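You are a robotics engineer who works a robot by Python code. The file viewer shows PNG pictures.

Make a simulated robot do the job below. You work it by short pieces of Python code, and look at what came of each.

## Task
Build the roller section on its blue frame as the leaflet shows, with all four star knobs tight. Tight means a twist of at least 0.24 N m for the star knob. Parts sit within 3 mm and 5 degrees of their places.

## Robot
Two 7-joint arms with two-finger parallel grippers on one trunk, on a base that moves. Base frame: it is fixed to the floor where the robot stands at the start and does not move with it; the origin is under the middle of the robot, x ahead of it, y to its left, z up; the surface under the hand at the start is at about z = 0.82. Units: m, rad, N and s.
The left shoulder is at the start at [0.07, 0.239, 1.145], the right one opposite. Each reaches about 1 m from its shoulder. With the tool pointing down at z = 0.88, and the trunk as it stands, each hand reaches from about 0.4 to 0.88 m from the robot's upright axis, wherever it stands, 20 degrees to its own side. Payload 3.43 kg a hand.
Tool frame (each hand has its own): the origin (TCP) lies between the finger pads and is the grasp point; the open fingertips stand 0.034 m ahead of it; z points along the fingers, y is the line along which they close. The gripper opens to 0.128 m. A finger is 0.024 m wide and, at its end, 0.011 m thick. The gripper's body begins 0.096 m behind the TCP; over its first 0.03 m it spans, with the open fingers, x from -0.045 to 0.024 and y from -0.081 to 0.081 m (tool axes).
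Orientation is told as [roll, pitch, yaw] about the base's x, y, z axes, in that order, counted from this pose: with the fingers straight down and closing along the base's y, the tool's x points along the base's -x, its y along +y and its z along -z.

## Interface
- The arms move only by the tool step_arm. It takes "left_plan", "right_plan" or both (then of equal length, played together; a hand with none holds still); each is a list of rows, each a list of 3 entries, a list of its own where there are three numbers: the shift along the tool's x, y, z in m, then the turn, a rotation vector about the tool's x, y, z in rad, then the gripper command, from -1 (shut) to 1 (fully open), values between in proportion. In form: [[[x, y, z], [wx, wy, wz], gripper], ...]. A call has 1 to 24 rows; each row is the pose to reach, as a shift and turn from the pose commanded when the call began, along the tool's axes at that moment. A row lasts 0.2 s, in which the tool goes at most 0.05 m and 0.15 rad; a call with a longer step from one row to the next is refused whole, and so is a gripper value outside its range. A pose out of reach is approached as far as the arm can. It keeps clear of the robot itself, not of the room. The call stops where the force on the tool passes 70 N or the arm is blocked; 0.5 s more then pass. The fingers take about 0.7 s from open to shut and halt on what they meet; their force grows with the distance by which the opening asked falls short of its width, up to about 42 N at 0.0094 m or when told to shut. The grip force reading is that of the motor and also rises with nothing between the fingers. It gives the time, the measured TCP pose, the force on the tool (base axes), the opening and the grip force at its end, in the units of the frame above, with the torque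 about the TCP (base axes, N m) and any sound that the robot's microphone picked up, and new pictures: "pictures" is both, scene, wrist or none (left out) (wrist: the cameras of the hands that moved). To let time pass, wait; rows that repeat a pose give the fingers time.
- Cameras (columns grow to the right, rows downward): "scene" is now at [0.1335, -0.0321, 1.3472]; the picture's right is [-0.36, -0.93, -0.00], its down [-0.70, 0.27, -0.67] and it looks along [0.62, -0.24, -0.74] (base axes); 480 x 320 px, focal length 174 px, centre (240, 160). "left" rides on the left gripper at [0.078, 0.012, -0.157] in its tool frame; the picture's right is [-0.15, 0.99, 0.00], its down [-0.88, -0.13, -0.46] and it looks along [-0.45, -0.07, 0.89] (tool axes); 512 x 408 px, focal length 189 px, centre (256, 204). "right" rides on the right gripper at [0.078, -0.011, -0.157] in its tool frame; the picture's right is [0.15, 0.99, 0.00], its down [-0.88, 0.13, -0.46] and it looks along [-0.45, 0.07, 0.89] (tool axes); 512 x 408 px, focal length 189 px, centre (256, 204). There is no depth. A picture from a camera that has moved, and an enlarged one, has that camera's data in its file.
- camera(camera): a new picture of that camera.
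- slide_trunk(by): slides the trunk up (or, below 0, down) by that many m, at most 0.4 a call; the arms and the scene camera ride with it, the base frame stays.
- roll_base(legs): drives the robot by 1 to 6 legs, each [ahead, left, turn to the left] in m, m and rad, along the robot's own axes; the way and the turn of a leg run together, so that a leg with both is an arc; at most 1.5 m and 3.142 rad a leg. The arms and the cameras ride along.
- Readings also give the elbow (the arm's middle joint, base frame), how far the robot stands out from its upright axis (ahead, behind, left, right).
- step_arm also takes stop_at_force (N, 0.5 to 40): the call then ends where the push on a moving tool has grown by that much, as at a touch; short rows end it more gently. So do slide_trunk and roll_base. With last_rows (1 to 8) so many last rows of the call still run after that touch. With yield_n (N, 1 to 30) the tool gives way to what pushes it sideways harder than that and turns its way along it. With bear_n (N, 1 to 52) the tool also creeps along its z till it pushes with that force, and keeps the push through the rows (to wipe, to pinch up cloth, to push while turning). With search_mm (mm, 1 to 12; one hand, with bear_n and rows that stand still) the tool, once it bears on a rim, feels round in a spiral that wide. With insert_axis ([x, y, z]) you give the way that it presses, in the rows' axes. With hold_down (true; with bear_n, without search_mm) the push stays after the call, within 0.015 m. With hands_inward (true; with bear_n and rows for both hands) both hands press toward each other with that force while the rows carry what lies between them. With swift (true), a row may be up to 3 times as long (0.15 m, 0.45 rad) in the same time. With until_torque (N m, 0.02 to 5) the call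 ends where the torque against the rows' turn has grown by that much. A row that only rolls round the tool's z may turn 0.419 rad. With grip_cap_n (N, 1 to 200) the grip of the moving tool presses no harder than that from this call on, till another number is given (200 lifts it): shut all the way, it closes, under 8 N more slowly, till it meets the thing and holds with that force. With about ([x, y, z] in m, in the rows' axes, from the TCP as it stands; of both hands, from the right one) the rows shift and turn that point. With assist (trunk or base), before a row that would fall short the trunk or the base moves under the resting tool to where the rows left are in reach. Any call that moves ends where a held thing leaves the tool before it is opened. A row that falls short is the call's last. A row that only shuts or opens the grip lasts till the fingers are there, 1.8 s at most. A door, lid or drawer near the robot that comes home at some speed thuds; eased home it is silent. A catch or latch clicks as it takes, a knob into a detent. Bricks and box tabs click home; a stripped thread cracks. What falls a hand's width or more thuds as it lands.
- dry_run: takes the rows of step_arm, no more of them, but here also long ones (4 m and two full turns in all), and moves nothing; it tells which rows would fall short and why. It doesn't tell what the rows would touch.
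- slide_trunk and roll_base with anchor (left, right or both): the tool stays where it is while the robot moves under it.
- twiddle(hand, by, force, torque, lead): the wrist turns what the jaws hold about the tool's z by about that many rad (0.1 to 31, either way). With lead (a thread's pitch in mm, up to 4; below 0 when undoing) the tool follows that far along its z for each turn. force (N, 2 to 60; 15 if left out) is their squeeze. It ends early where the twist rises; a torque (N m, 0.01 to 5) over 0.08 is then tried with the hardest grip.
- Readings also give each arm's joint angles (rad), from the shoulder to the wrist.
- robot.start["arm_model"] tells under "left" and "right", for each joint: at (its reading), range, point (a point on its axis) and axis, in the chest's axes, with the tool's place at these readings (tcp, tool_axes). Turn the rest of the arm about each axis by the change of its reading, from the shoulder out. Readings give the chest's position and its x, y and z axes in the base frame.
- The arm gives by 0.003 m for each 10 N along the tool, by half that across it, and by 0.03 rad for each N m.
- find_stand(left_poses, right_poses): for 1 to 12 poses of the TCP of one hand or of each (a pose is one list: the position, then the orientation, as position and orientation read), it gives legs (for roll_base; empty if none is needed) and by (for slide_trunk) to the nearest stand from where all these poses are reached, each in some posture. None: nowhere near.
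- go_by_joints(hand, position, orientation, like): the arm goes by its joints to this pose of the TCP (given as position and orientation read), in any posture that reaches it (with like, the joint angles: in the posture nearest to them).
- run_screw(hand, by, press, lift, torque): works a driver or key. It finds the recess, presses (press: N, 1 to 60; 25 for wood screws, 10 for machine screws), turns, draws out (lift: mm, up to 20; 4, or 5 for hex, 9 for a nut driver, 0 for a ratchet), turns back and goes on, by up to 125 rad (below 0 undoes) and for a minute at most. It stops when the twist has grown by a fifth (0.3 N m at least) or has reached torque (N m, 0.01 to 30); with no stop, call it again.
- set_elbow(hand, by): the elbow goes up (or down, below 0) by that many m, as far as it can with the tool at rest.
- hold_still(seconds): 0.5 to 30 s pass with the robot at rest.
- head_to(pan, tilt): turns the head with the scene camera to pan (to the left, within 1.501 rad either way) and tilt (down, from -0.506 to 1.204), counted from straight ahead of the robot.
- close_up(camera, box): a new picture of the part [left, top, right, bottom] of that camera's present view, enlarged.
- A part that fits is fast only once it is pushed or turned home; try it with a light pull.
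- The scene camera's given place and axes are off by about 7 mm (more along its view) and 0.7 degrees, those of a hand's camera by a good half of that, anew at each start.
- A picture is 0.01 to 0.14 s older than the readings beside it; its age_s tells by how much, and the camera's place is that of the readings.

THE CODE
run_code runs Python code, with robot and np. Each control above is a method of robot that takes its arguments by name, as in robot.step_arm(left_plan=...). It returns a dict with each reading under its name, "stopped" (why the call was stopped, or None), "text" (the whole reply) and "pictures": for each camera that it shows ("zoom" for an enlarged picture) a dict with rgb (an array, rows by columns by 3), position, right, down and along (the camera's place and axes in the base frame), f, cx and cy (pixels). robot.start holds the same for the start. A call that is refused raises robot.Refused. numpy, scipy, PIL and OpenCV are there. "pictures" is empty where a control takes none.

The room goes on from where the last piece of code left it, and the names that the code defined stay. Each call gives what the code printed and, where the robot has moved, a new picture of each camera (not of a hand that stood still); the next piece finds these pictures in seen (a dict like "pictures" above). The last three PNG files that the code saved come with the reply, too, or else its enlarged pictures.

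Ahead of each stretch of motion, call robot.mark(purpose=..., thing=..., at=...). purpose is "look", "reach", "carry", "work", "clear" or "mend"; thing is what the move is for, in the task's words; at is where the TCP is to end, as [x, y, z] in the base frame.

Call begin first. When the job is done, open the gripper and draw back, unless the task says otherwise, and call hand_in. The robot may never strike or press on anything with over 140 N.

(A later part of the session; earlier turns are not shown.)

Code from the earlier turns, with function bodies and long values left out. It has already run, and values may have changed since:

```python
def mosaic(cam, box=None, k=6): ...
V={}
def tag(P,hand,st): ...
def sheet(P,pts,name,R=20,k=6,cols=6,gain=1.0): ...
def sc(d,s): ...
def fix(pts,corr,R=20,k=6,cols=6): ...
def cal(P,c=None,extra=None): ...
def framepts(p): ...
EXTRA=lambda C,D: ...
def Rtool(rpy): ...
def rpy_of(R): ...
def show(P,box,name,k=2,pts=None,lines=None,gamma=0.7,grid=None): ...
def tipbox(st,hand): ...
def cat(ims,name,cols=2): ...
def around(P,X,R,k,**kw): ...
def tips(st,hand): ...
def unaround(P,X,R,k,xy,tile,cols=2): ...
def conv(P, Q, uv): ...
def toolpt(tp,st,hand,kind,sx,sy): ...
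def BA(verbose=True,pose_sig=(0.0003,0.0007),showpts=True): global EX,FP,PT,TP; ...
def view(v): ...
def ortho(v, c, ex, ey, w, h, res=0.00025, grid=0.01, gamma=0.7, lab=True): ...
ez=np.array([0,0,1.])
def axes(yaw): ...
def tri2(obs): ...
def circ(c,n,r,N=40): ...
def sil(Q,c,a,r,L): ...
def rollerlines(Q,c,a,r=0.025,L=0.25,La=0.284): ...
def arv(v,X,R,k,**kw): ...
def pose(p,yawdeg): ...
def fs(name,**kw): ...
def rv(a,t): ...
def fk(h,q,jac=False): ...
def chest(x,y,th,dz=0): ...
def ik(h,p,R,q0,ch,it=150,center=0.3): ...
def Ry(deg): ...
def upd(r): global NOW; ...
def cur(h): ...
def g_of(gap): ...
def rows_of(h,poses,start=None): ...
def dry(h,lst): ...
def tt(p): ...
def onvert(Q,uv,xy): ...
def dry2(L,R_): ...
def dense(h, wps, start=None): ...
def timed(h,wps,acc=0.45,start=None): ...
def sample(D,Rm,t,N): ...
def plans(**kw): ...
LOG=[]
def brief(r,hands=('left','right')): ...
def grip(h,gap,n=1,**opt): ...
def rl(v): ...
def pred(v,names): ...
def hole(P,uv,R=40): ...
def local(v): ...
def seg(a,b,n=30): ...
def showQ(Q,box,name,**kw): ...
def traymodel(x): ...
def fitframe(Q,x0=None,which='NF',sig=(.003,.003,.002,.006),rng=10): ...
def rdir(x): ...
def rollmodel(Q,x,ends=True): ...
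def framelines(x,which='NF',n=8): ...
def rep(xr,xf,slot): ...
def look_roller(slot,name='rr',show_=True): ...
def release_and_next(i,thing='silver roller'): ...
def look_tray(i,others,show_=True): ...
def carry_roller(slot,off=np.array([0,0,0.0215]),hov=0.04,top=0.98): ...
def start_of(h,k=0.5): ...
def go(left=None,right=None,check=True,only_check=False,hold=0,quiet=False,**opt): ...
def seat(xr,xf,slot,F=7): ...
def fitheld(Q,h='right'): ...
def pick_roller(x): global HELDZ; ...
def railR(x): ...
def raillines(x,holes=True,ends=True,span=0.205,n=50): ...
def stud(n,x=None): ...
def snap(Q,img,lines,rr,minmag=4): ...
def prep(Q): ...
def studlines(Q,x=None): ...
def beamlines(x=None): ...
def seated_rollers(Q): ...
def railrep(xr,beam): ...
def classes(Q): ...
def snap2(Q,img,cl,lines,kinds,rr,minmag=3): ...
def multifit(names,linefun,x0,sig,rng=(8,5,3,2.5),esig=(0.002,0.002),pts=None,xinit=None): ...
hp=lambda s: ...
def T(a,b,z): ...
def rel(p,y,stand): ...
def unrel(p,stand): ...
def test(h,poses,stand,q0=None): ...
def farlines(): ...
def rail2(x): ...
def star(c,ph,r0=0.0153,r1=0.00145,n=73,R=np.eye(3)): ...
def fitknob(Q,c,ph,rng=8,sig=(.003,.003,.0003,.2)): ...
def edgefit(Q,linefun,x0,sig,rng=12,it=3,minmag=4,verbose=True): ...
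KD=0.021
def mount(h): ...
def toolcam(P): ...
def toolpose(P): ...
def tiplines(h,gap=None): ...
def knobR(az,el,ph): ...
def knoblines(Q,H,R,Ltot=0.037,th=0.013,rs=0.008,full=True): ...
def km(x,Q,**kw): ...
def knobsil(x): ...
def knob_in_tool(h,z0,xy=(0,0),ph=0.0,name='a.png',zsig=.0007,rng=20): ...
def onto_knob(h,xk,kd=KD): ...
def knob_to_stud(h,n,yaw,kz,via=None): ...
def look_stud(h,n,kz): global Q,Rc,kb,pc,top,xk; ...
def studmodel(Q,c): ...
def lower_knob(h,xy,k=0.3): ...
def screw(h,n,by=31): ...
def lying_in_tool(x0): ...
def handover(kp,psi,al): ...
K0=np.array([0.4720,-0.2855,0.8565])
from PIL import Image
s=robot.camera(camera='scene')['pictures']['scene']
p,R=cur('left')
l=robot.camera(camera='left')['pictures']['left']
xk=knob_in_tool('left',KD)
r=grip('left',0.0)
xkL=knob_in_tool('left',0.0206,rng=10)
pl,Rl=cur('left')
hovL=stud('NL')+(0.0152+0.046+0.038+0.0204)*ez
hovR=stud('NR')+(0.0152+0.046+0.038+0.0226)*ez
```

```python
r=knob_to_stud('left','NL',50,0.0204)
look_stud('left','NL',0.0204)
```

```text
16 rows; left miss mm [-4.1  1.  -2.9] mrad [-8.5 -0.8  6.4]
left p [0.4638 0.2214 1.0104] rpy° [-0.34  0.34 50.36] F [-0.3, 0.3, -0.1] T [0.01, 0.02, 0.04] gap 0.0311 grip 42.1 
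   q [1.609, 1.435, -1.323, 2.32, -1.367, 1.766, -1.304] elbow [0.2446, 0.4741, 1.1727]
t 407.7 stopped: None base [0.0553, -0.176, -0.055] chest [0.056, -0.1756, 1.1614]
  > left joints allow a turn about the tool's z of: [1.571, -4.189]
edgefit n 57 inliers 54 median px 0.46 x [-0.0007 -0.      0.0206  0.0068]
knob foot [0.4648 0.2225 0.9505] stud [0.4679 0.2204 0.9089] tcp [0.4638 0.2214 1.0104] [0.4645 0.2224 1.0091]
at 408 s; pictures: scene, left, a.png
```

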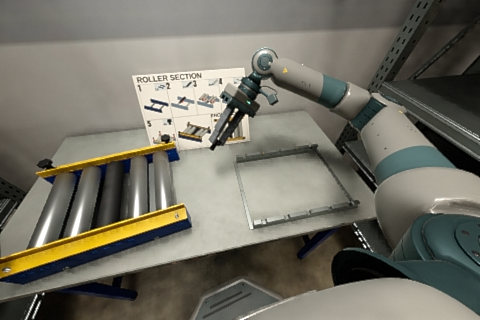

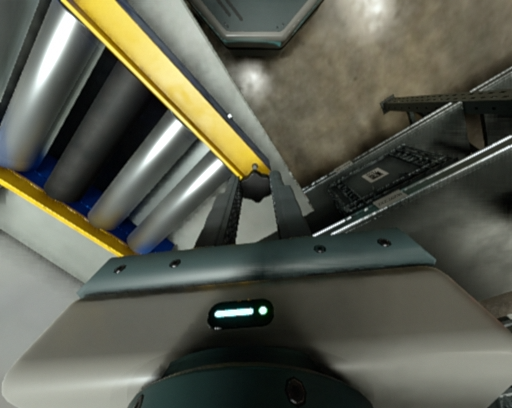

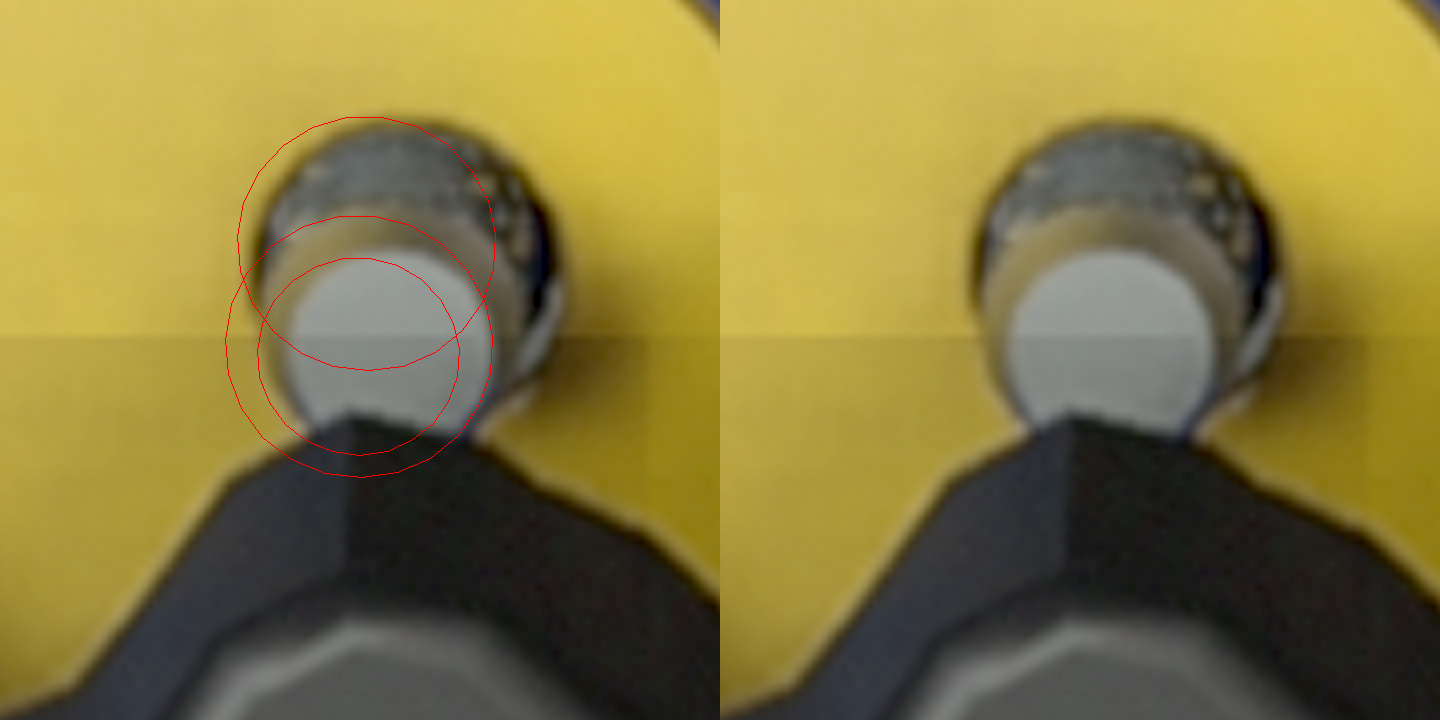

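```python
r,zc=lower_knob('left',(390.5,348))
```

```text
stud - foot [  2.3  -1.5 -41.6]
rim contact z 0.9688
9 rows; left miss mm [2.2 1.1 3.2] mrad [ 1.5 -1.3  1. ]
left p [0.4683 0.221  0.963 ] rpy° [-0.34  0.23 50.42] F [0.7, -0.3, 1.0] T [0.04, 0.01, -0.02] gap 0.0311 grip 42.0 
   q [1.508, 1.447, -1.372, 2.34, -1.48, 1.665, -1.312] elbow [0.2393, 0.472, 1.1624]
t 410.6 stopped: stopped in row 9 (left hand): the force on the tool changed by as much as was asked; the commanded pose now lies on the row's line, as far along as the tool got base [0.0554, -0.176, -0.055] chest [0.0561, -0.1756, 1.1613]
  > left joints allow a turn about the tool's z of: [1.571, -4.189]
  > stopped in row 9 (left hand): the force on the tool changed by as much as was asked; the commanded pose now lies on the row's line, as far along as the tool got
sunk mm 5.8
at 411 s; pictures: scene, left
```

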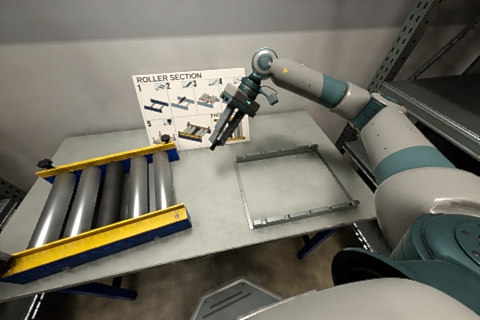

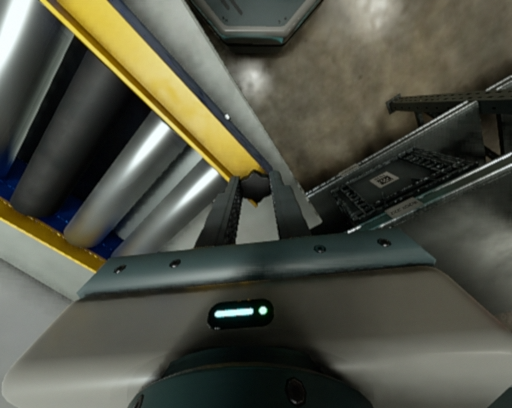

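```python
r=screw('left','NL',31)
print(r['text'][-700:])
```

```text
left p [0.4676 0.2206 0.9587] rpy° [ -0.46   0.69 -19.37] F [-0.3, -0.2, 0.1] T [0.03, -0.01, -0.01] gap 0.0485 grip 0.0 
   q [0.726, 1.328, -0.499, 2.33, -1.524, 1.874, -2.519] elbow [0.2554, 0.4642, 1.0958]
t 470.2 stopped: None base [0.0553, -0.176, -0.055] chest [0.0563, -0.1756, 1.1645]
  > fingers rolled: 16.93
  > strokes: 6
edgefit n 53 inliers 48 median px 0.66 x [-0.0006  0.0005  0.0209  0.0088]
knob top [0.4685 0.2197 0.9361] seated would be [0.4679 0.2204 0.9347]
, 0.4642, 1.0958]
right_position: [0.6017, -0.3442, 0.9957]
right_orientation: [0.734, -0.011, 0.218]
right_force: [-0.2, -0.1, 0.6]
right_mean force: [-0.18, -0.07, 0.14]
right_ft_torque: [-0.02, 0.0, 0.03]
right_finger_gap: 0.0308
right_gripper_force: 41.9
right_joint angles: [1.278, 0.822, -1.121, 1.815, -1.148, 1.367, -2.47]
right_elbow: [0.3964, -0.7289, 1.0857]
trunk travel left (down, up): [-0.642, 0.298]
robot x, y, heading: [0.0553, -0.176, -0.055]
stands out: [0.659, 0.299, 0.734, 0.617]
chest position: [0.0563, -0.1756, 1.1645]
chest axes: [[0.9986, -0.0535, -0.0033], [0.0535, 0.9986, -0.0006], [0.0033, 0.0004, 1.0]]
head pan, tilt: [-0.365, 0.836]
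fingers rolled: 16.93
strokes: 6
at 470 s; pictures: scene, left, a.png
```

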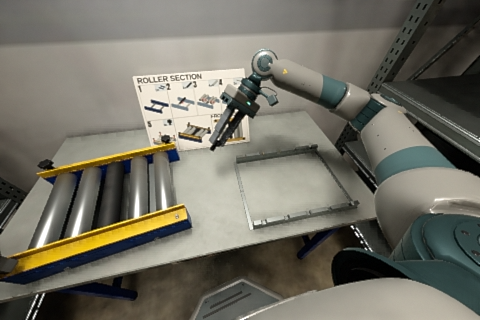

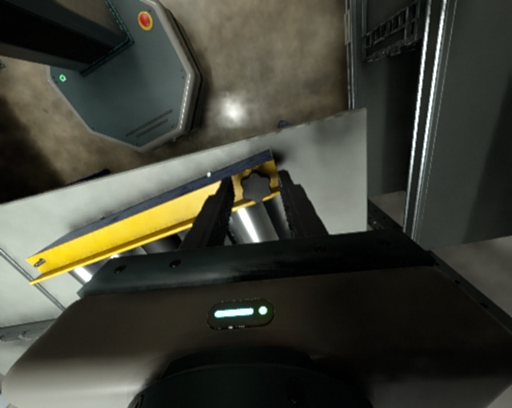

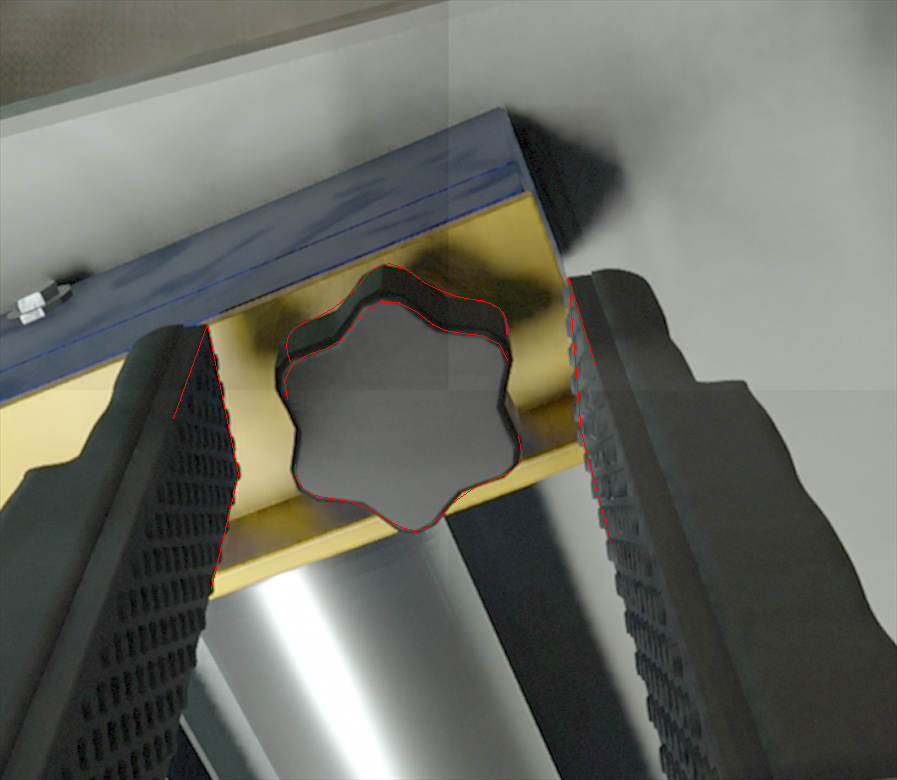

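```python
r=screw('left','NL',20)
print(r['text'][-400:])
```

```text
left p [0.4689 0.2208 0.9566] rpy° [ 0.46  0.63 85.6 ] F [-0.1, 0.2, -0.6] T [0.03, -0.01, 0.01] gap 0.0489 grip 0.1 
   q [0.688, 1.325, -0.457, 2.332, -1.531, 1.874, -0.691] elbow [0.2559, 0.4689, 1.0894]
t 532.8 stopped: the twist at the wrist rose to the torque asked for base [0.0553, -0.176, -0.055] chest [0.0563, -0.1756, 1.1645]
  > fingers rolled: 9.146
  > strokes: 6
  > stopped: the twist at the wrist rose to the torque asked for
edgefit n 58 inliers 55 median px 0.51 x [ 0.0004 -0.0003  0.0199  0.0341]
knob top [0.4677 0.2216 0.9373] seated would be [0.4679 0.2204 0.9347]
 1.0857]
trunk travel left (down, up): [-0.645, 0.295]
robot x, y, heading: [0.0553, -0.176, -0.055]
stands out: [0.659, 0.299, 0.735, 0.617]
chest position: [0.0563, -0.1756, 1.1645]
chest axes: [[0.9986, -0.0535, -0.0033], [0.0535, 0.9986, -0.0006], [0.0033, 0.0004, 1.0]]
head pan, tilt: [-0.365, 0.836]
fingers rolled: 9.146
strokes: 6
stopped: the twist at the wrist rose to the torque asked for
at 533 s; pictures: scene, left, a.png
```

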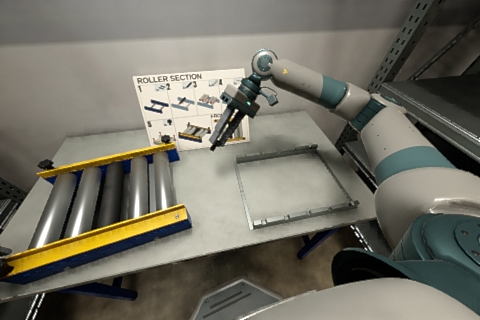

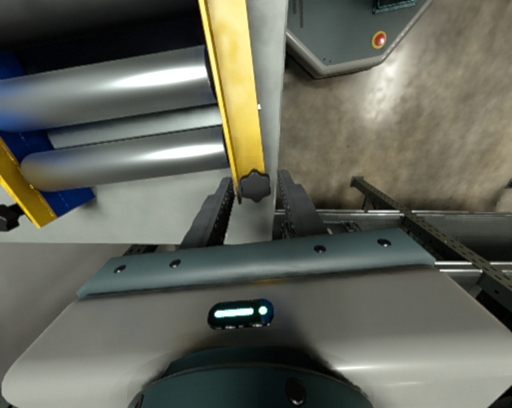

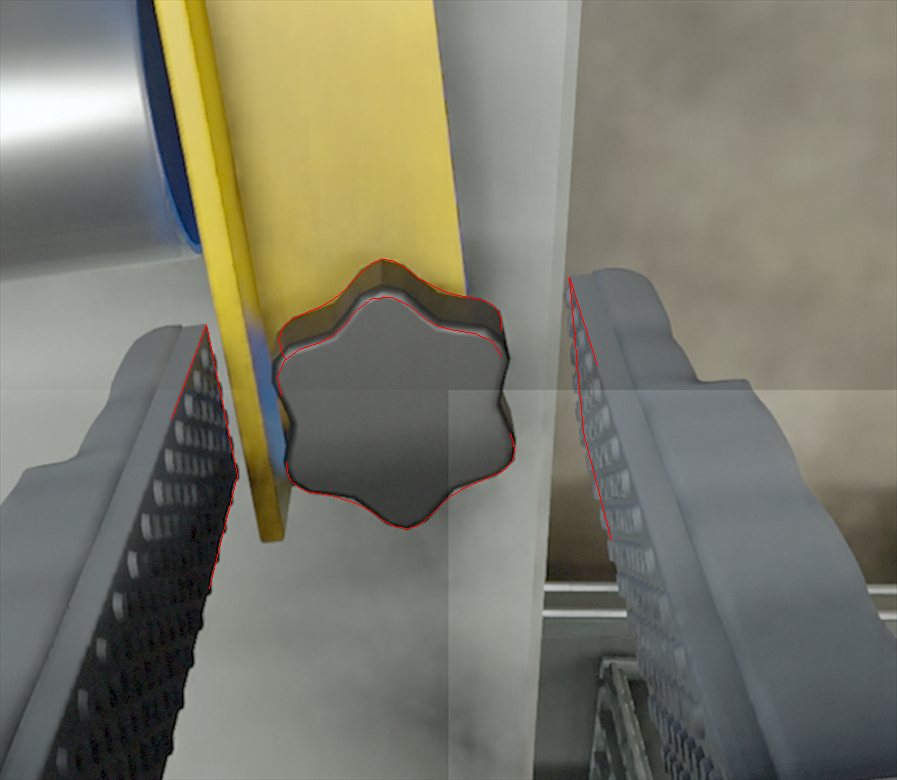

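```python
for r_ in LOG[-40:]:
    t=r_['text']
    ex=[l for l in t.split('\n') if 'allow' in l or 'rolled' in l]
    print(r_['time'], 'R',np.round(r_['right_position'],3),np.degrees(r_['right_orientation']).round(0),r_['right_joint angles'] if 'right_joint angles' in r_ else '',ex)
print(robot.start['arm_model']['right'])
```

```text
99.3 R [ 0.596 -0.792  0.866] [ -0.   0. 167.] [1.253, 1.628, -1.414, 1.822, -1.592, 1.407, 0.37] ["right joints allow a turn about the tool's z of: [2.618, -3.316]"]
99.8 R [ 0.596 -0.792  0.866] [  0.   0. 167.] [1.253, 1.627, -1.414, 1.824, -1.599, 1.41, 0.375] ["right joints allow a turn about the tool's z of: [2.618, -3.316]"]
103.3 R [ 0.571 -0.674  0.998] [  -0.    0. -113.] [1.356, 1.613, -1.117, 2.162, -1.428, 1.761, -0.651] ["right joints allow a turn about the tool's z of: [3.665, -2.269]"]
108.4 R [0.734 0.011 0.965] [ -0.   0. -95.] [1.578, -0.101, -1.461, 1.532, -1.571, 1.676, 0.094] ["right joints allow a turn about the tool's z of: [2.967, -2.967]"]
110.1 R [0.735 0.015 0.941] [  0.   0. -95.] [1.546, -0.103, -1.491, 1.534, -1.604, 1.648, 0.089] ["right joints allow a turn about the tool's z of: [2.967, -2.967]"]
112.3 R [0.732 0.013 0.972] [ -0.   0. -95.] [1.588, -0.108, -1.457, 1.524, -1.56, 1.682, 0.089] ["right joints allow a turn about the tool's z of: [2.793, -2.967]"]
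116.5 R [ 0.642 -0.45   0.997] [  0.  -0. -20.] [1.513, 1.052, -1.264, 2.313, -1.421, 1.775, -1.576] ["left joints allow a turn about the tool's z of: [0.349, -5.585]", "right joints allow a turn about the tool's z of: [4.538, -1.396]"]
119.0 R [ 0.642 -0.45   0.997] [  0.  -0. -20.] [1.513, 1.052, -1.262, 2.313, -1.421, 1.775, -1.576] ["left joints allow a turn about the tool's z of: [0.349, -5.585]"]
120.9 R [ 0.642 -0.45   0.997] [  0.  -0. -20.] [1.513, 1.052, -1.264, 2.311, -1.421, 1.775, -1.578] ["left joints allow a turn about the tool's z of: [0.698, -5.236]"]
122.1 R [ 0.642 -0.45   0.997] [  0.  -0. -20.] [1.513, 1.052, -1.264, 2.311, -1.421, 1.775, -1.578] ["left joints allow a turn about the tool's z of: [0.698, -5.236]"]
122.9 R [ 0.642 -0.45   0.997] [  0.  -0. -20.] [1.513, 1.052, -1.264, 2.311, -1.421, 1.775, -1.578] ["left joints allow a turn about the tool's z of: [0.698, -5.236]"]
127.1 R [ 0.642 -0.45   0.997] [  0.  -0. -20.] [1.515, 1.052, -1.262, 2.309, -1.419, 1.775, -1.58] ["left joints allow a turn about the tool's z of: [2.967, -2.967]"]
129.6 R [ 0.642 -0.45   0.997] [  0.  -0. -20.] [1.515, 1.052, -1.262, 2.309, -1.419, 1.775, -1.58] ["left joints allow a turn about the tool's z of: [2.967, -2.967]"]
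177.7 R [ 0.642 -0.45   0.997] [  0.  -0. -20.] [1.515, 1.052, -1.262, 2.309, -1.419, 1.775, -1.58] ['fingers rolled: 12.601']
252.0 R [ 0.642 -0.45   0.997] [  0.  -0. -20.] [1.515, 1.052, -1.262, 2.309, -1.419, 1.775, -1.58] ['fingers rolled: 13.282']
252.6 R [ 0.642 -0.45   0.997] [  0.  -0. -20.] [1.515, 1.052, -1.262, 2.309, -1.419, 1.775, -1.58] ["left joints allow a turn about the tool's z of: [3.665, -2.094]"]
253.8 R [ 0.642 -0.45   0.997] [  0.  -0. -20.] [1.513, 1.052, -1.264, 2.311, -1.422, 1.775, -1.58] ["left joints allow a turn about the tool's z of: [3.665, -2.269]"]
254.3 R [ 0.642 -0.45   0.997] [  0.  -0. -20.] [1.513, 1.052, -1.264, 2.311, -1.422, 1.775, -1.58] ["left joints allow a turn about the tool's z of: [3.665, -2.269]"]
258.0 R [ 0.641 -0.451  0.999] [  0.  -0. -20.] [1.518, 1.052, -1.26, 2.311, -1.415, 1.777, -1.578] ["left joints allow a turn about the tool's z of: [1.92, -4.014]"]
259.2 R [ 0.641 -0.45   0.999] [  0.  -0. -20.] [1.517, 1.052, -1.26, 2.311, -1.415, 1.777, -1.578] ["left joints allow a turn about the tool's z of: [1.92, -4.014]"]
259.8 R [ 0.642 -0.45   0.999] [  0.  -0. -20.] [1.517, 1.052, -1.26, 2.311, -1.415, 1.777, -1.578] ["left joints allow a turn about the tool's z of: [1.92, -4.014]"]
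262.6 R [ 0.642 -0.451  0.998] [  0.  -0. -20.] [1.506, 1.052, -1.267, 2.314, -1.431, 1.77, -1.578] ["left joints allow a turn about the tool's z of: [2.618, -4.014]"]
265.7 R [ 0.642 -0.451  0.998] [  0.  -0. -20.] [1.506, 1.054, -1.267, 2.314, -1.431, 1.77, -1.578] ["left joints allow a turn about the tool's z of: [2.618, -3.316]"]
327.9 R [ 0.641 -0.451  0.998] [  0.  -0. -20.] [1.506, 1.054, -1.267, 2.314, -1.431, 1.77, -1.578] ['fingers rolled: 17.977']
382.0 R [ 0.641 -0.451  0.998] [  0.  -0. -20.] [1.506, 1.052, -1.267, 2.314, -1.431, 1.77, -1.578] ['fingers rolled: 7.767']
385.4 R [ 0.641 -0.45   0.999] [  0.  -0. -20.] [1.529, 1.054, -1.279, 2.313, -1.417, 1.768, -1.578] ["left joints allow a turn about the tool's z of: [1.047, -4.887]"]
386.7 R [ 0.642 -0.45   0.999] [  0.  -0. -20.] [1.529, 1.054, -1.278, 2.313, -1.415, 1.768, -1.578] ["left joints allow a turn about the tool's z of: [1.047, -4.887]"]
387.2 R [ 0.642 -0.45   0.999] [  0.  -0. -20.] [1.529, 1.054, -1.278, 2.311, -1.415, 1.768, -1.578] ["left joints allow a turn about the tool's z of: [1.047, -4.887]"]
388.9 R [ 0.642 -0.45   0.999] [  0.  -0. -20.] [1.529, 1.054, -1.279, 2.311, -1.415, 1.768, -1.58] ["left joints allow a turn about the tool's z of: [1.047, -4.712]"]
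394.9 R [ 0.608 -0.378  1.032] [42.  0. 12.] [1.332, 0.852, -1.08, 1.765, -1.084, 1.456, -2.477] ["left joints allow a turn about the tool's z of: [0.175, -6.283]", "right joints allow a turn about the tool's z of: [6.109, -0.524]"]
396.2 R [ 0.602 -0.345  0.998] [42. -0. 13.] [1.271, 0.819, -1.101, 1.815, -1.148, 1.381, -2.461] ["right joints allow a turn about the tool's z of: [6.283, -0.524]"]
397.2 R [ 0.602 -0.345  0.997] [42. -1. 13.] [1.269, 0.82, -1.101, 1.815, -1.15, 1.379, -2.463] ["right joints allow a turn about the tool's z of: [6.283, -0.524]"]
397.8 R [ 0.603 -0.346  0.996] [42. -1. 12.] [1.269, 0.82, -1.101, 1.817, -1.154, 1.379, -2.463] ["left joints allow a turn about the tool's z of: [0.175, -6.283]"]
401.1 R [ 0.602 -0.347  0.995] [42. -1. 12.] [1.271, 0.819, -1.101, 1.819, -1.154, 1.377, -2.461] ["left joints allow a turn about the tool's z of: [1.396, -4.538]"]
402.4 R [ 0.602 -0.347  0.995] [42. -1. 12.] [1.271, 0.819, -1.101, 1.819, -1.154, 1.377, -2.461] ["left joints allow a turn about the tool's z of: [1.396, -4.712]"]
403.3 R [ 0.602 -0.347  0.995] [42. -1. 12.] [1.271, 0.819, -1.101, 1.819, -1.154, 1.377, -2.461] ["left joints allow a turn about the tool's z of: [1.396, -4.712]"]
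407.7 R [ 0.602 -0.344  0.996] [42. -1. 12.] [1.281, 0.822, -1.119, 1.815, -1.145, 1.368, -2.468] ["left joints allow a turn about the tool's z of: [1.571, -4.189]"]
410.6 R [ 0.602 -0.344  0.996] [42. -1. 12.] [1.281, 0.822, -1.119, 1.815, -1.145, 1.368, -2.468] ["left joints allow a turn about the tool's z of: [1.571, -4.189]"]
470.2 R [ 0.602 -0.344  0.996] [42. -1. 12.] [1.278, 0.822, -1.121, 1.815, -1.148, 1.367, -2.47] ['fingers rolled: 16.93']
532.8 R [ 0.602 -0.344  0.996] [42. -1. 12.] [1.278, 0.822, -1.121, 1.815, -1.148, 1.367, -2.47] ['fingers rolled: 9.146']
{'at': [-0.13945, 2.15635, 0.42883, 1.92754, -0.94283, 1.58092, -2.61084], 'range': [[-1.15192, 2.96706], [-0.40143, 2.56563], [-2.56563, 2.56563], [0.03491, 2.51327], [-2.86234, 2.86234], [-2.00713, 2.00713], [-3.00197, 3.00197]], 'point': [[0.0661, -0.1616, 0.0008], [0.0661, -0.2377, 0.0009], [0.0757, -0.3447, 0.0715], [0.1291, -0.5869, 0.2432], [0.2351, -0.5552, 0.264], [0.4324, -0.4393, 0.2673], [0.4327, -0.4394, 0.2123]], 'axis': [[0.0, -1.0, 0.0015], [-0.9908, 0.0002, 0.1356], [0.0749, -0.8326, 0.5488], [-0.3092, 0.5039, 0.8066], [0.8622, 0.5064, 0.0141], [-0.5064, 0.8623, -0.0044], [0.0057, -0.0018, -1.0]], 'slides': [False, False, False, False, False, False, False], 'tcp': [0.4338, -0.4397, 0.0313], 'tool_axes': [[-1.0, -0.0004, -0.0057], [-0.0003, 1.0, -0.0018], [0.0057, -0.0018, -1.0]]}
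at 533 s; pictures: none, as the robot has not moved
```

```python
pl,Rl=cur('left')
robot.mark(purpose='clear',thing='star knob',at=[float(pl[0]),float(pl[1]),1.045])
r=go(left=[dict(p=pl+0.025*ez,r=0.0,v=0.12),dict(p=[pl[0],pl[1],1.045],gap=0.06)])
for y in (10,0,-20,-40):
    go(right=[dict(p=hovR,yaw=y)],only_check=True)
```

```text
4 rows; left miss mm [-1.6 -0.8  0.1] mrad [0. 0. 0.]
left p [0.4673 0.22   1.0451] rpy° [ 0.46  0.63 85.6 ] F [-0.6, -0.8, -0.1] T [0.0, 0.0, 0.01] gap 0.0601 grip 0.1 
   q [1.206, 1.342, -0.747, 2.281, -1.307, 1.972, -0.632] elbow [0.2755, 0.4657, 1.1472]
t 534.2 stopped: None base [0.0553, -0.176, -0.055] chest [0.0565, -0.1753, 1.1639]
  > left joints allow a turn about the tool's z of: [2.269, -3.665]
DRY 8 every row is in reach
DRY 8 every row is in reach
DRY 9 every row is in reach
DRY 11 every row is in reach
at 534 s; pictures: scene, left
```

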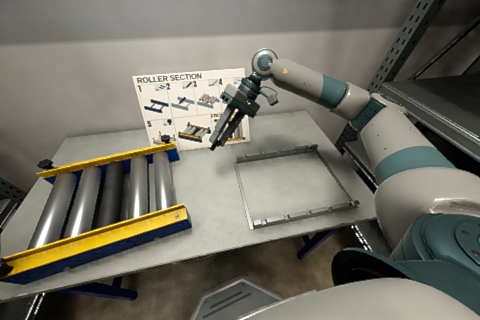

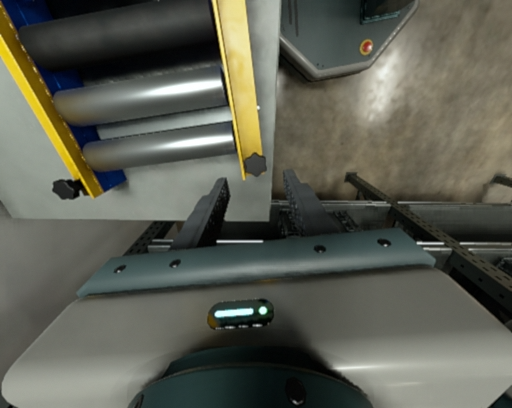

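```python
top=stud('NR')+0.0152*ez
robot.mark(purpose='carry',thing='star knob',at=(top+(0.031+0.0226)*ez).tolist())
r=go(right=[dict(p=hovR,yaw=-5)])
look_stud('right','NR',0.0226)
xk2=knob_in_tool('right',0.0226,name='b.png',rng=10);print(xk2)
```

```text
8 rows; right miss mm [ 0.1 -0.5 -0.6] mrad [2.1 0.8 2.3]
right p [ 0.4378 -0.149   1.0149] rpy° [ 0.11  0.06 -4.87] F [0.2, -0.5, -1.1] T [0.03, -0.01, 0.01] gap 0.0308 grip 42.0 
   q [1.714, 0.152, -1.436, 2.145, -1.37, 1.62, -1.101] elbow [0.529, -0.473, 1.2284]
t 536.4 stopped: None base [0.0553, -0.176, -0.055] chest [0.0548, -0.1748, 1.1634]
  > right joints allow a turn about the tool's z of: [5.236, -1.92]
edgefit n 55 inliers 51 median px 0.56 x [-0.0008 -0.0001  0.0228  0.0095]
knob foot [ 0.4376 -0.1503  0.953 ] stud [ 0.4377 -0.1485  0.9089] tcp [ 0.4378 -0.149   1.0149] [ 0.4368 -0.1502  1.0138]
edgefit n 56 inliers 51 median px 0.58 x [-0.0009 -0.      0.0229  0.0101]
[-0.0009 -0.      0.0229  0.0101]
at 536 s; pictures: scene, right, a.png, b.png
```

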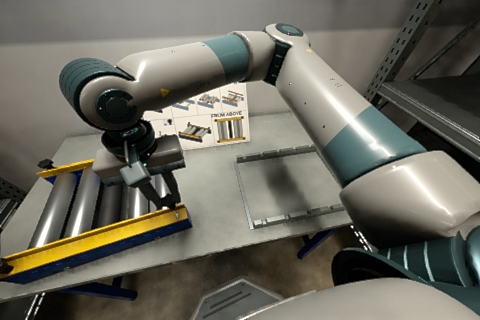

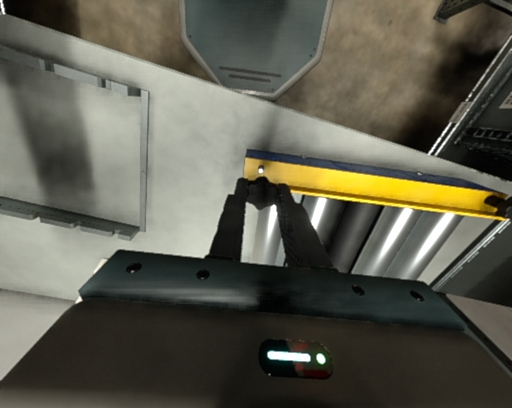

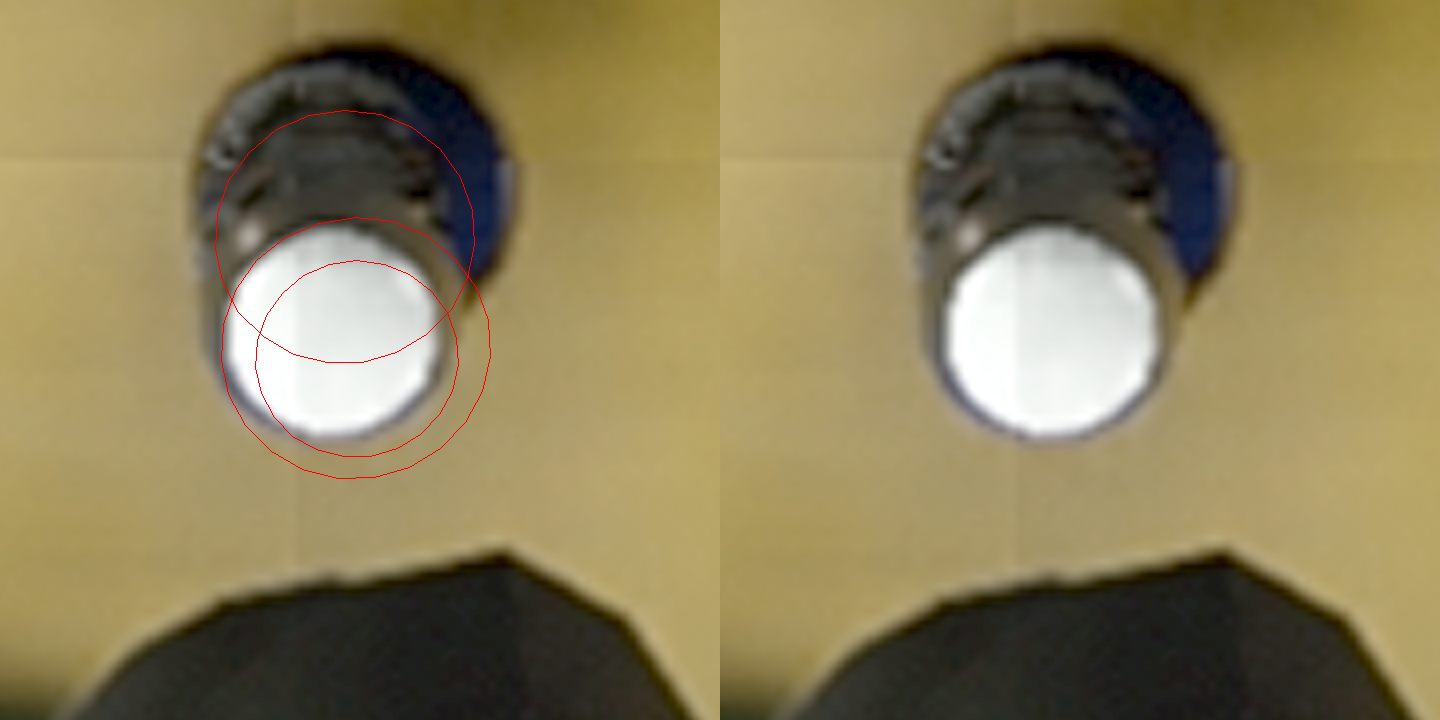

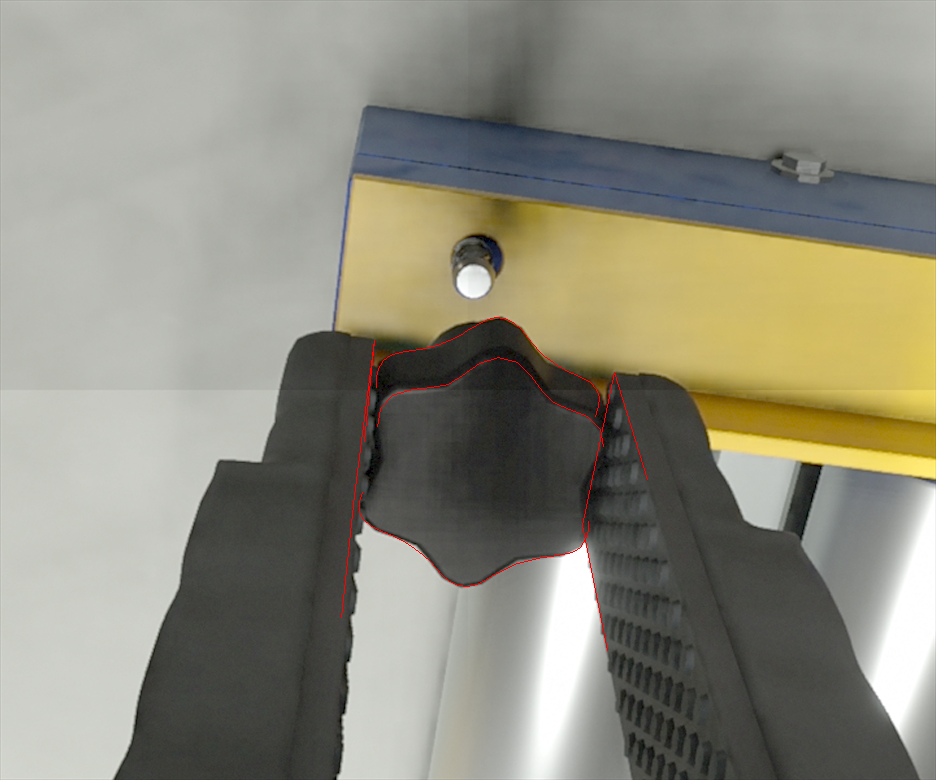

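```python
Qk=toolcam(V['kt'])
a=np.linspace(0,2*np.pi,60)
foot=lambda c,r:np.array(c)+np.stack([r*np.cos(a),r*np.sin(a),0*a],1)
showQ(Qk,[270,200,450,340],'b.png',k=6,lines=knobsil(xk2)+[foot(xk2[:3]+[0,0,0.038],0.008),foot(xk2[:3]+[0,0,0.038],0.009)],gamma=.5)
V['sk']=mosaic('scene',[135,165,205,225],k=6)
show(V['sk'],[0,0,420,360],'c.png',k=3,gamma=.5)
```

```text
at 536 s; pictures: b.png, c.png
```

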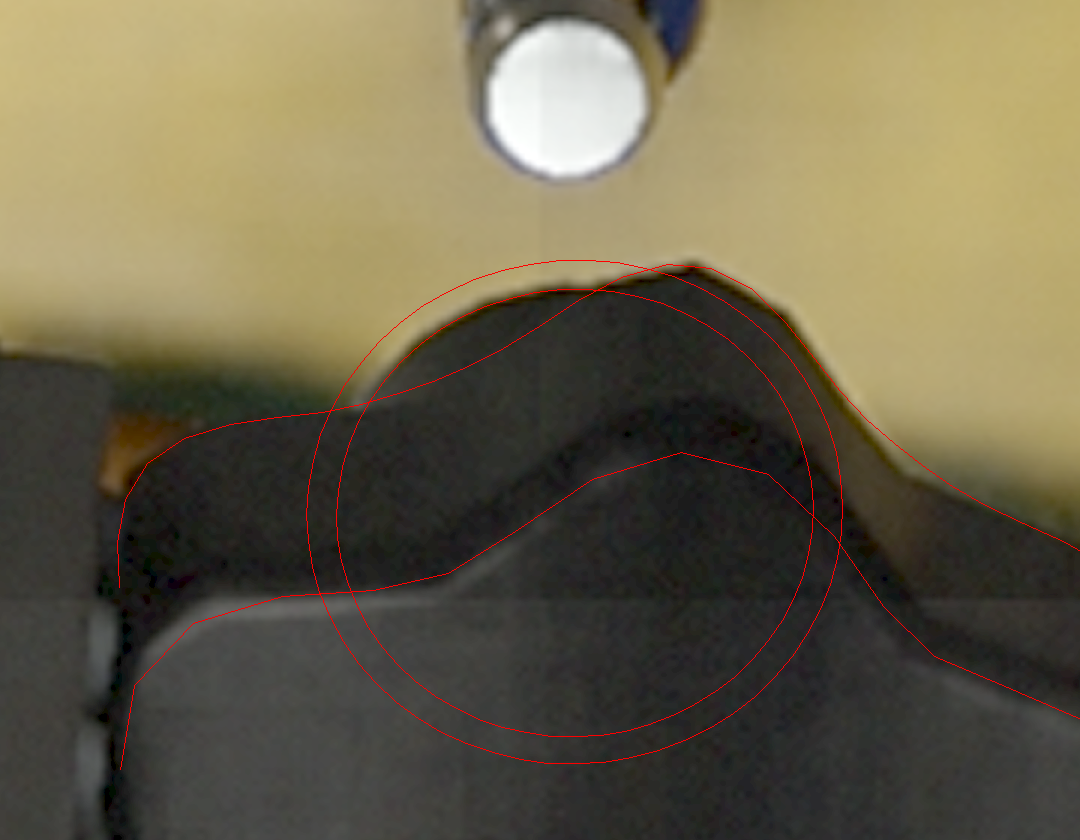

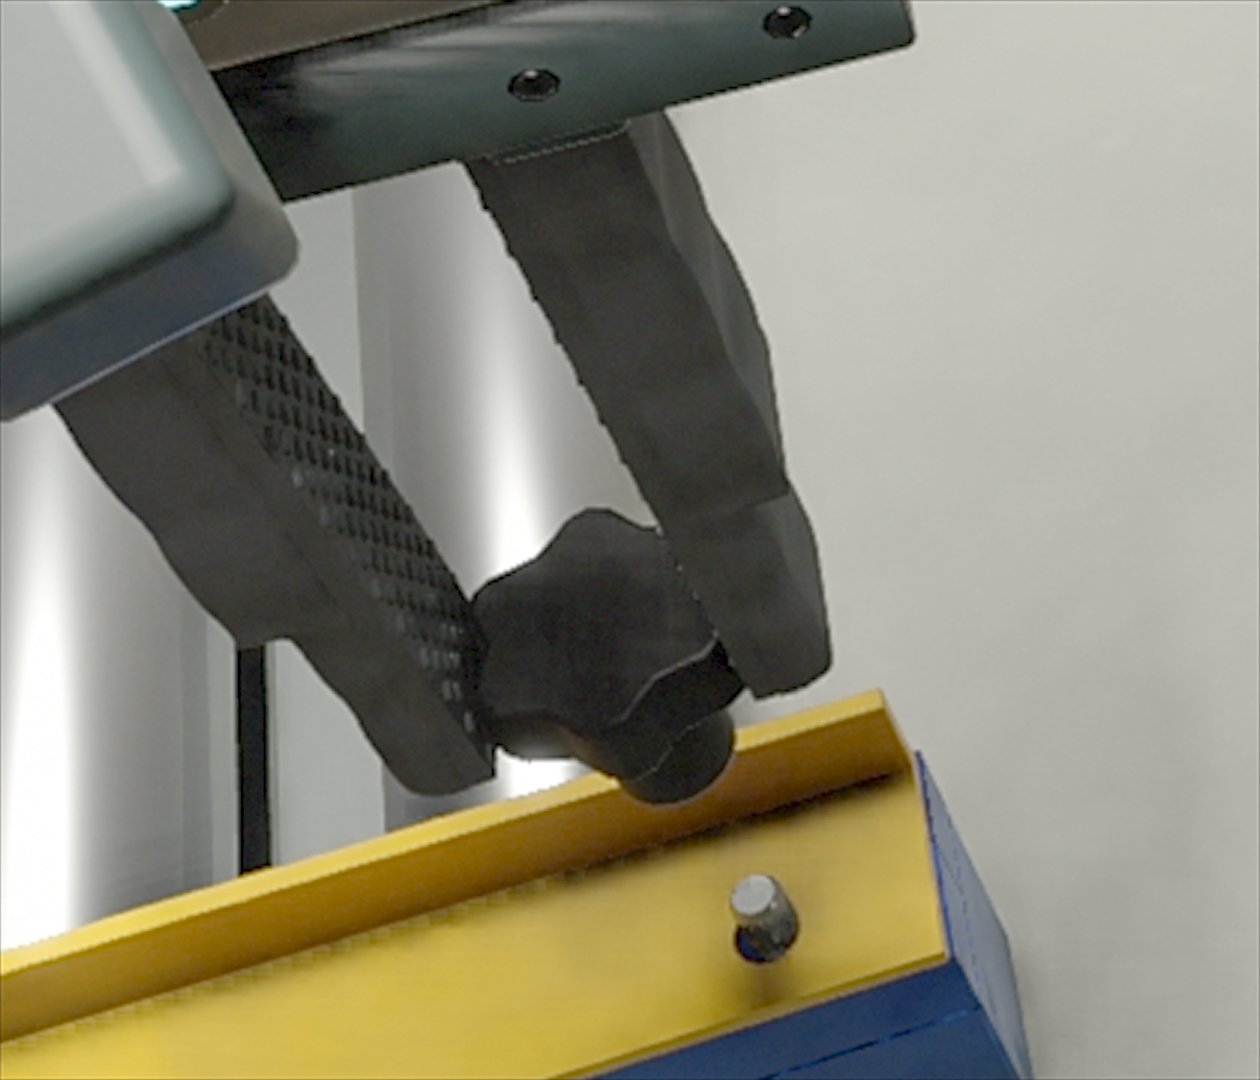

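```python
r,zc=lower_knob('right',(333,331.5))
```

```text
stud - foot [ -0.7   1.  -44.1]
rim contact z 0.9708
10 rows; right miss mm [0.9 0.4 2.5] mrad [-4.   0.3 -2. ]
right p [ 0.438  -0.1476  0.9643] rpy° [-0.11  0.06 -4.98] F [0.4, -0.8, -0.8] T [-0.02, -0.05, 0.0] gap 0.0308 grip 41.6 
   q [1.637, 0.143, -1.515, 2.166, -1.482, 1.592, -1.086] elbow [0.5339, -0.4693, 1.1932]
t 539.4 stopped: stopped in row 10 (right hand): the force on the tool changed by as much as was asked; the commanded pose now lies on the row's line, as far along as the tool got base [0.0554, -0.176, -0.055] chest [0.0548, -0.1748, 1.1633]
  > right joints allow a turn about the tool's z of: [4.712, -1.92]
  > stopped in row 10 (right hand): the force on the tool changed by as much as was asked; the commanded pose now lies on the row's line, as far along as the tool got
sunk mm 6.5
at 539 s; pictures: scene, right
```

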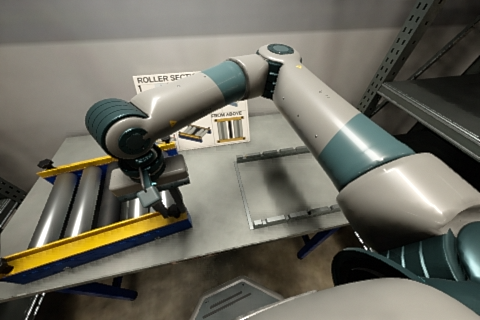

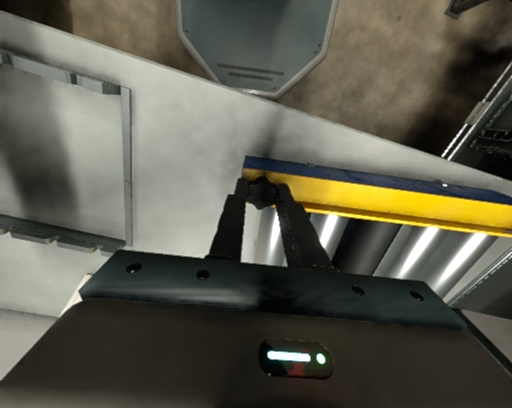

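```python
r=screw('right','NR',31)
print(r['text'][-300:])
```

```text
right p [ 0.4374 -0.1477  0.9598] rpy° [  0.11  -0.92 105.02] F [-0.3, 0.3, 0.5] T [0.0, -0.02, -0.02] gap 0.0487 grip 0.1 
   q [2.302, -0.04, -2.168, 2.171, -1.107, 0.721, 3.025] elbow [0.4424, -0.3923, 1.4349]
t 606.7 stopped: None base [0.0553, -0.176, -0.055] chest [0.0564, -0.174, 1.1633]
  > fingers rolled: 20.071
  > strokes: 7
edgefit n 60 inliers 53 median px 0.52 x [ 0.0009 -0.0003  0.0208 -0.0115]
knob top [ 0.4399 -0.1484  0.937 ] seated would be [ 0.4377 -0.1485  0.9347]
[-0.643, 0.297]
robot x, y, heading: [0.0553, -0.176, -0.055]
stands out: [0.483, 0.299, 0.735, 0.305]
chest position: [0.0564, -0.174, 1.1633]
chest axes: [[0.9986, -0.0535, -0.0029], [0.0535, 0.9986, -0.0022], [0.0031, 0.0021, 1.0]]
head pan, tilt: [-0.365, 0.836]
fingers rolled: 20.071
strokes: 7
at 607 s; pictures: scene, right, a.png
```

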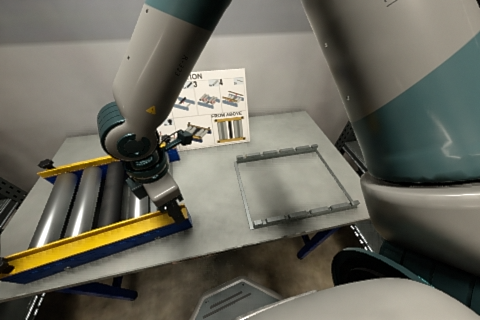

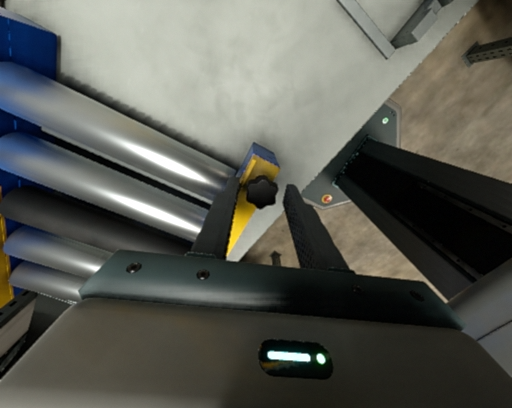

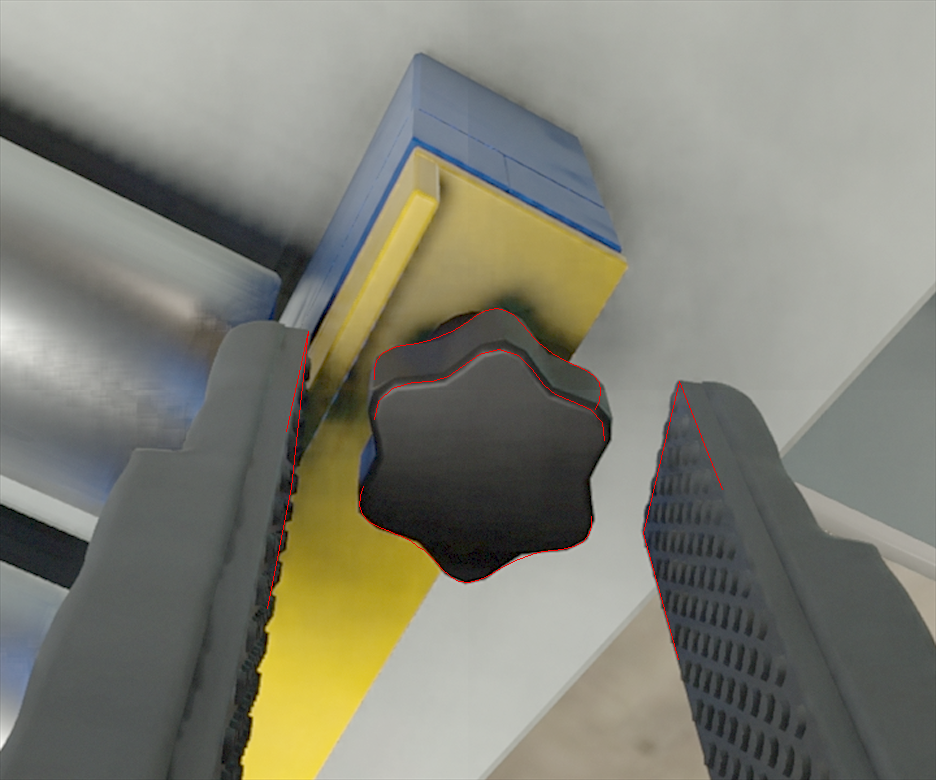

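```python
r=screw('right','NR',14)
print(r['text'][-300:])
```

```text
right p [ 0.4382 -0.1485  0.9569] rpy° [ -0.17  -0.8  150.57] F [0.7, -0.1, -1.1] T [0.0, -0.01, 0.02] gap 0.0483 grip 0.1 
   q [2.26, -0.019, -2.131, 2.164, -1.14, 0.778, 2.257] elbow [0.4506, -0.4001, 1.4228]
t 645.1 stopped: the twist at the wrist rose to the torque asked for base [0.0554, -0.176, -0.055] chest [0.0566, -0.1741, 1.1633]
  > fingers rolled: 5.515
  > strokes: 4
  > stopped: the twist at the wrist rose to the torque asked for
edgefit n 58 inliers 55 median px 0.45 x [ 0.0006  0.0002  0.0207 -0.0839]
knob top [ 0.4405 -0.1469  0.9364] seated would be [ 0.4377 -0.1485  0.9347]

stands out: [0.494, 0.299, 0.735, 0.307]
chest position: [0.0566, -0.1741, 1.1633]
chest axes: [[0.9986, -0.0535, -0.0031], [0.0535, 0.9986, -0.0021], [0.0032, 0.0019, 1.0]]
head pan, tilt: [-0.365, 0.836]
fingers rolled: 5.515
strokes: 4
stopped: the twist at the wrist rose to the torque asked for
at 645 s; pictures: scene, right, a.png
```

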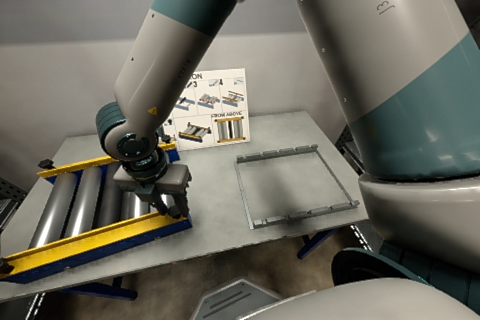

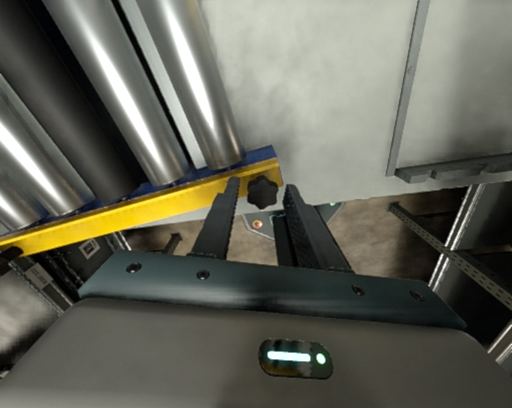

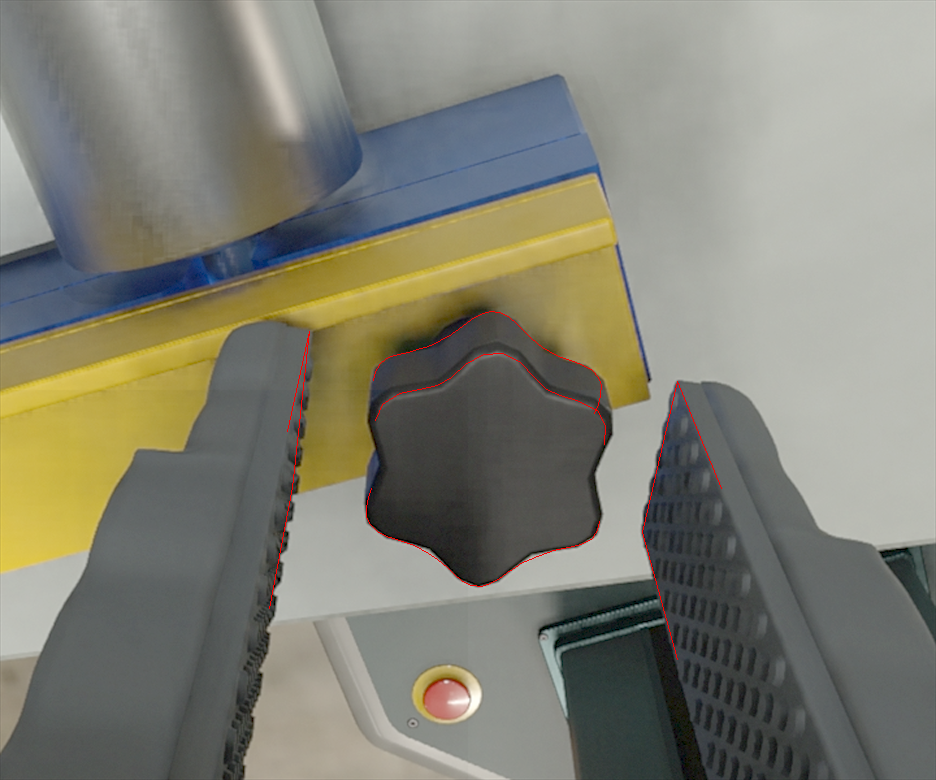

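```python
pr,Rr=cur('right')
end=[0.45,-0.27,1.06]
robot.mark(purpose='clear',thing='star knob',at=end)
r=go(right=[dict(p=pr+0.025*ez,r=0.0,v=0.12),dict(p=[pr[0],pr[1],1.04],r=0.04,gap=0.06),dict(p=end)])
V['fs']=mosaic('scene',[0,60,260,300],k=5)
show(V['fs'],[0,0,1300,1200],'a.png',k=1,gamma=.6)
V['fr']=mosaic('right',[0,0,400,290],k=4)
show(V['fr'],[0,0,1600,1160],'b.png',k=1,gamma=.6)
V['fl']=mosaic('left',[0,0,330,260],k=4)
show(V['fl'],[0,0,1320,1040],'c.png',k=1,gamma=.6)
```

```text
7 rows; right miss mm [-0.5 -0.2 -0.4] mrad [ 5.2 -3.  -1.1]
right p [ 0.4495 -0.2702  1.0596] rpy° [ -0.52  -0.8  150.52] F [-0.4, -0.5, -0.7] T [-0.01, 0.01, -0.01] gap 0.0603 grip 0.2 
   q [2.388, 0.387, -2.073, 2.265, -1.0, 1.033, 1.983] elbow [0.3911, -0.5706, 1.4472]
t 647.0 stopped: None base [0.0553, -0.176, -0.055] chest [0.0545, -0.1741, 1.1641]
  > right joints allow a turn about the tool's z of: [1.571, -5.411]
at 647 s; pictures: scene, right, a.png, b.png, c.png
```

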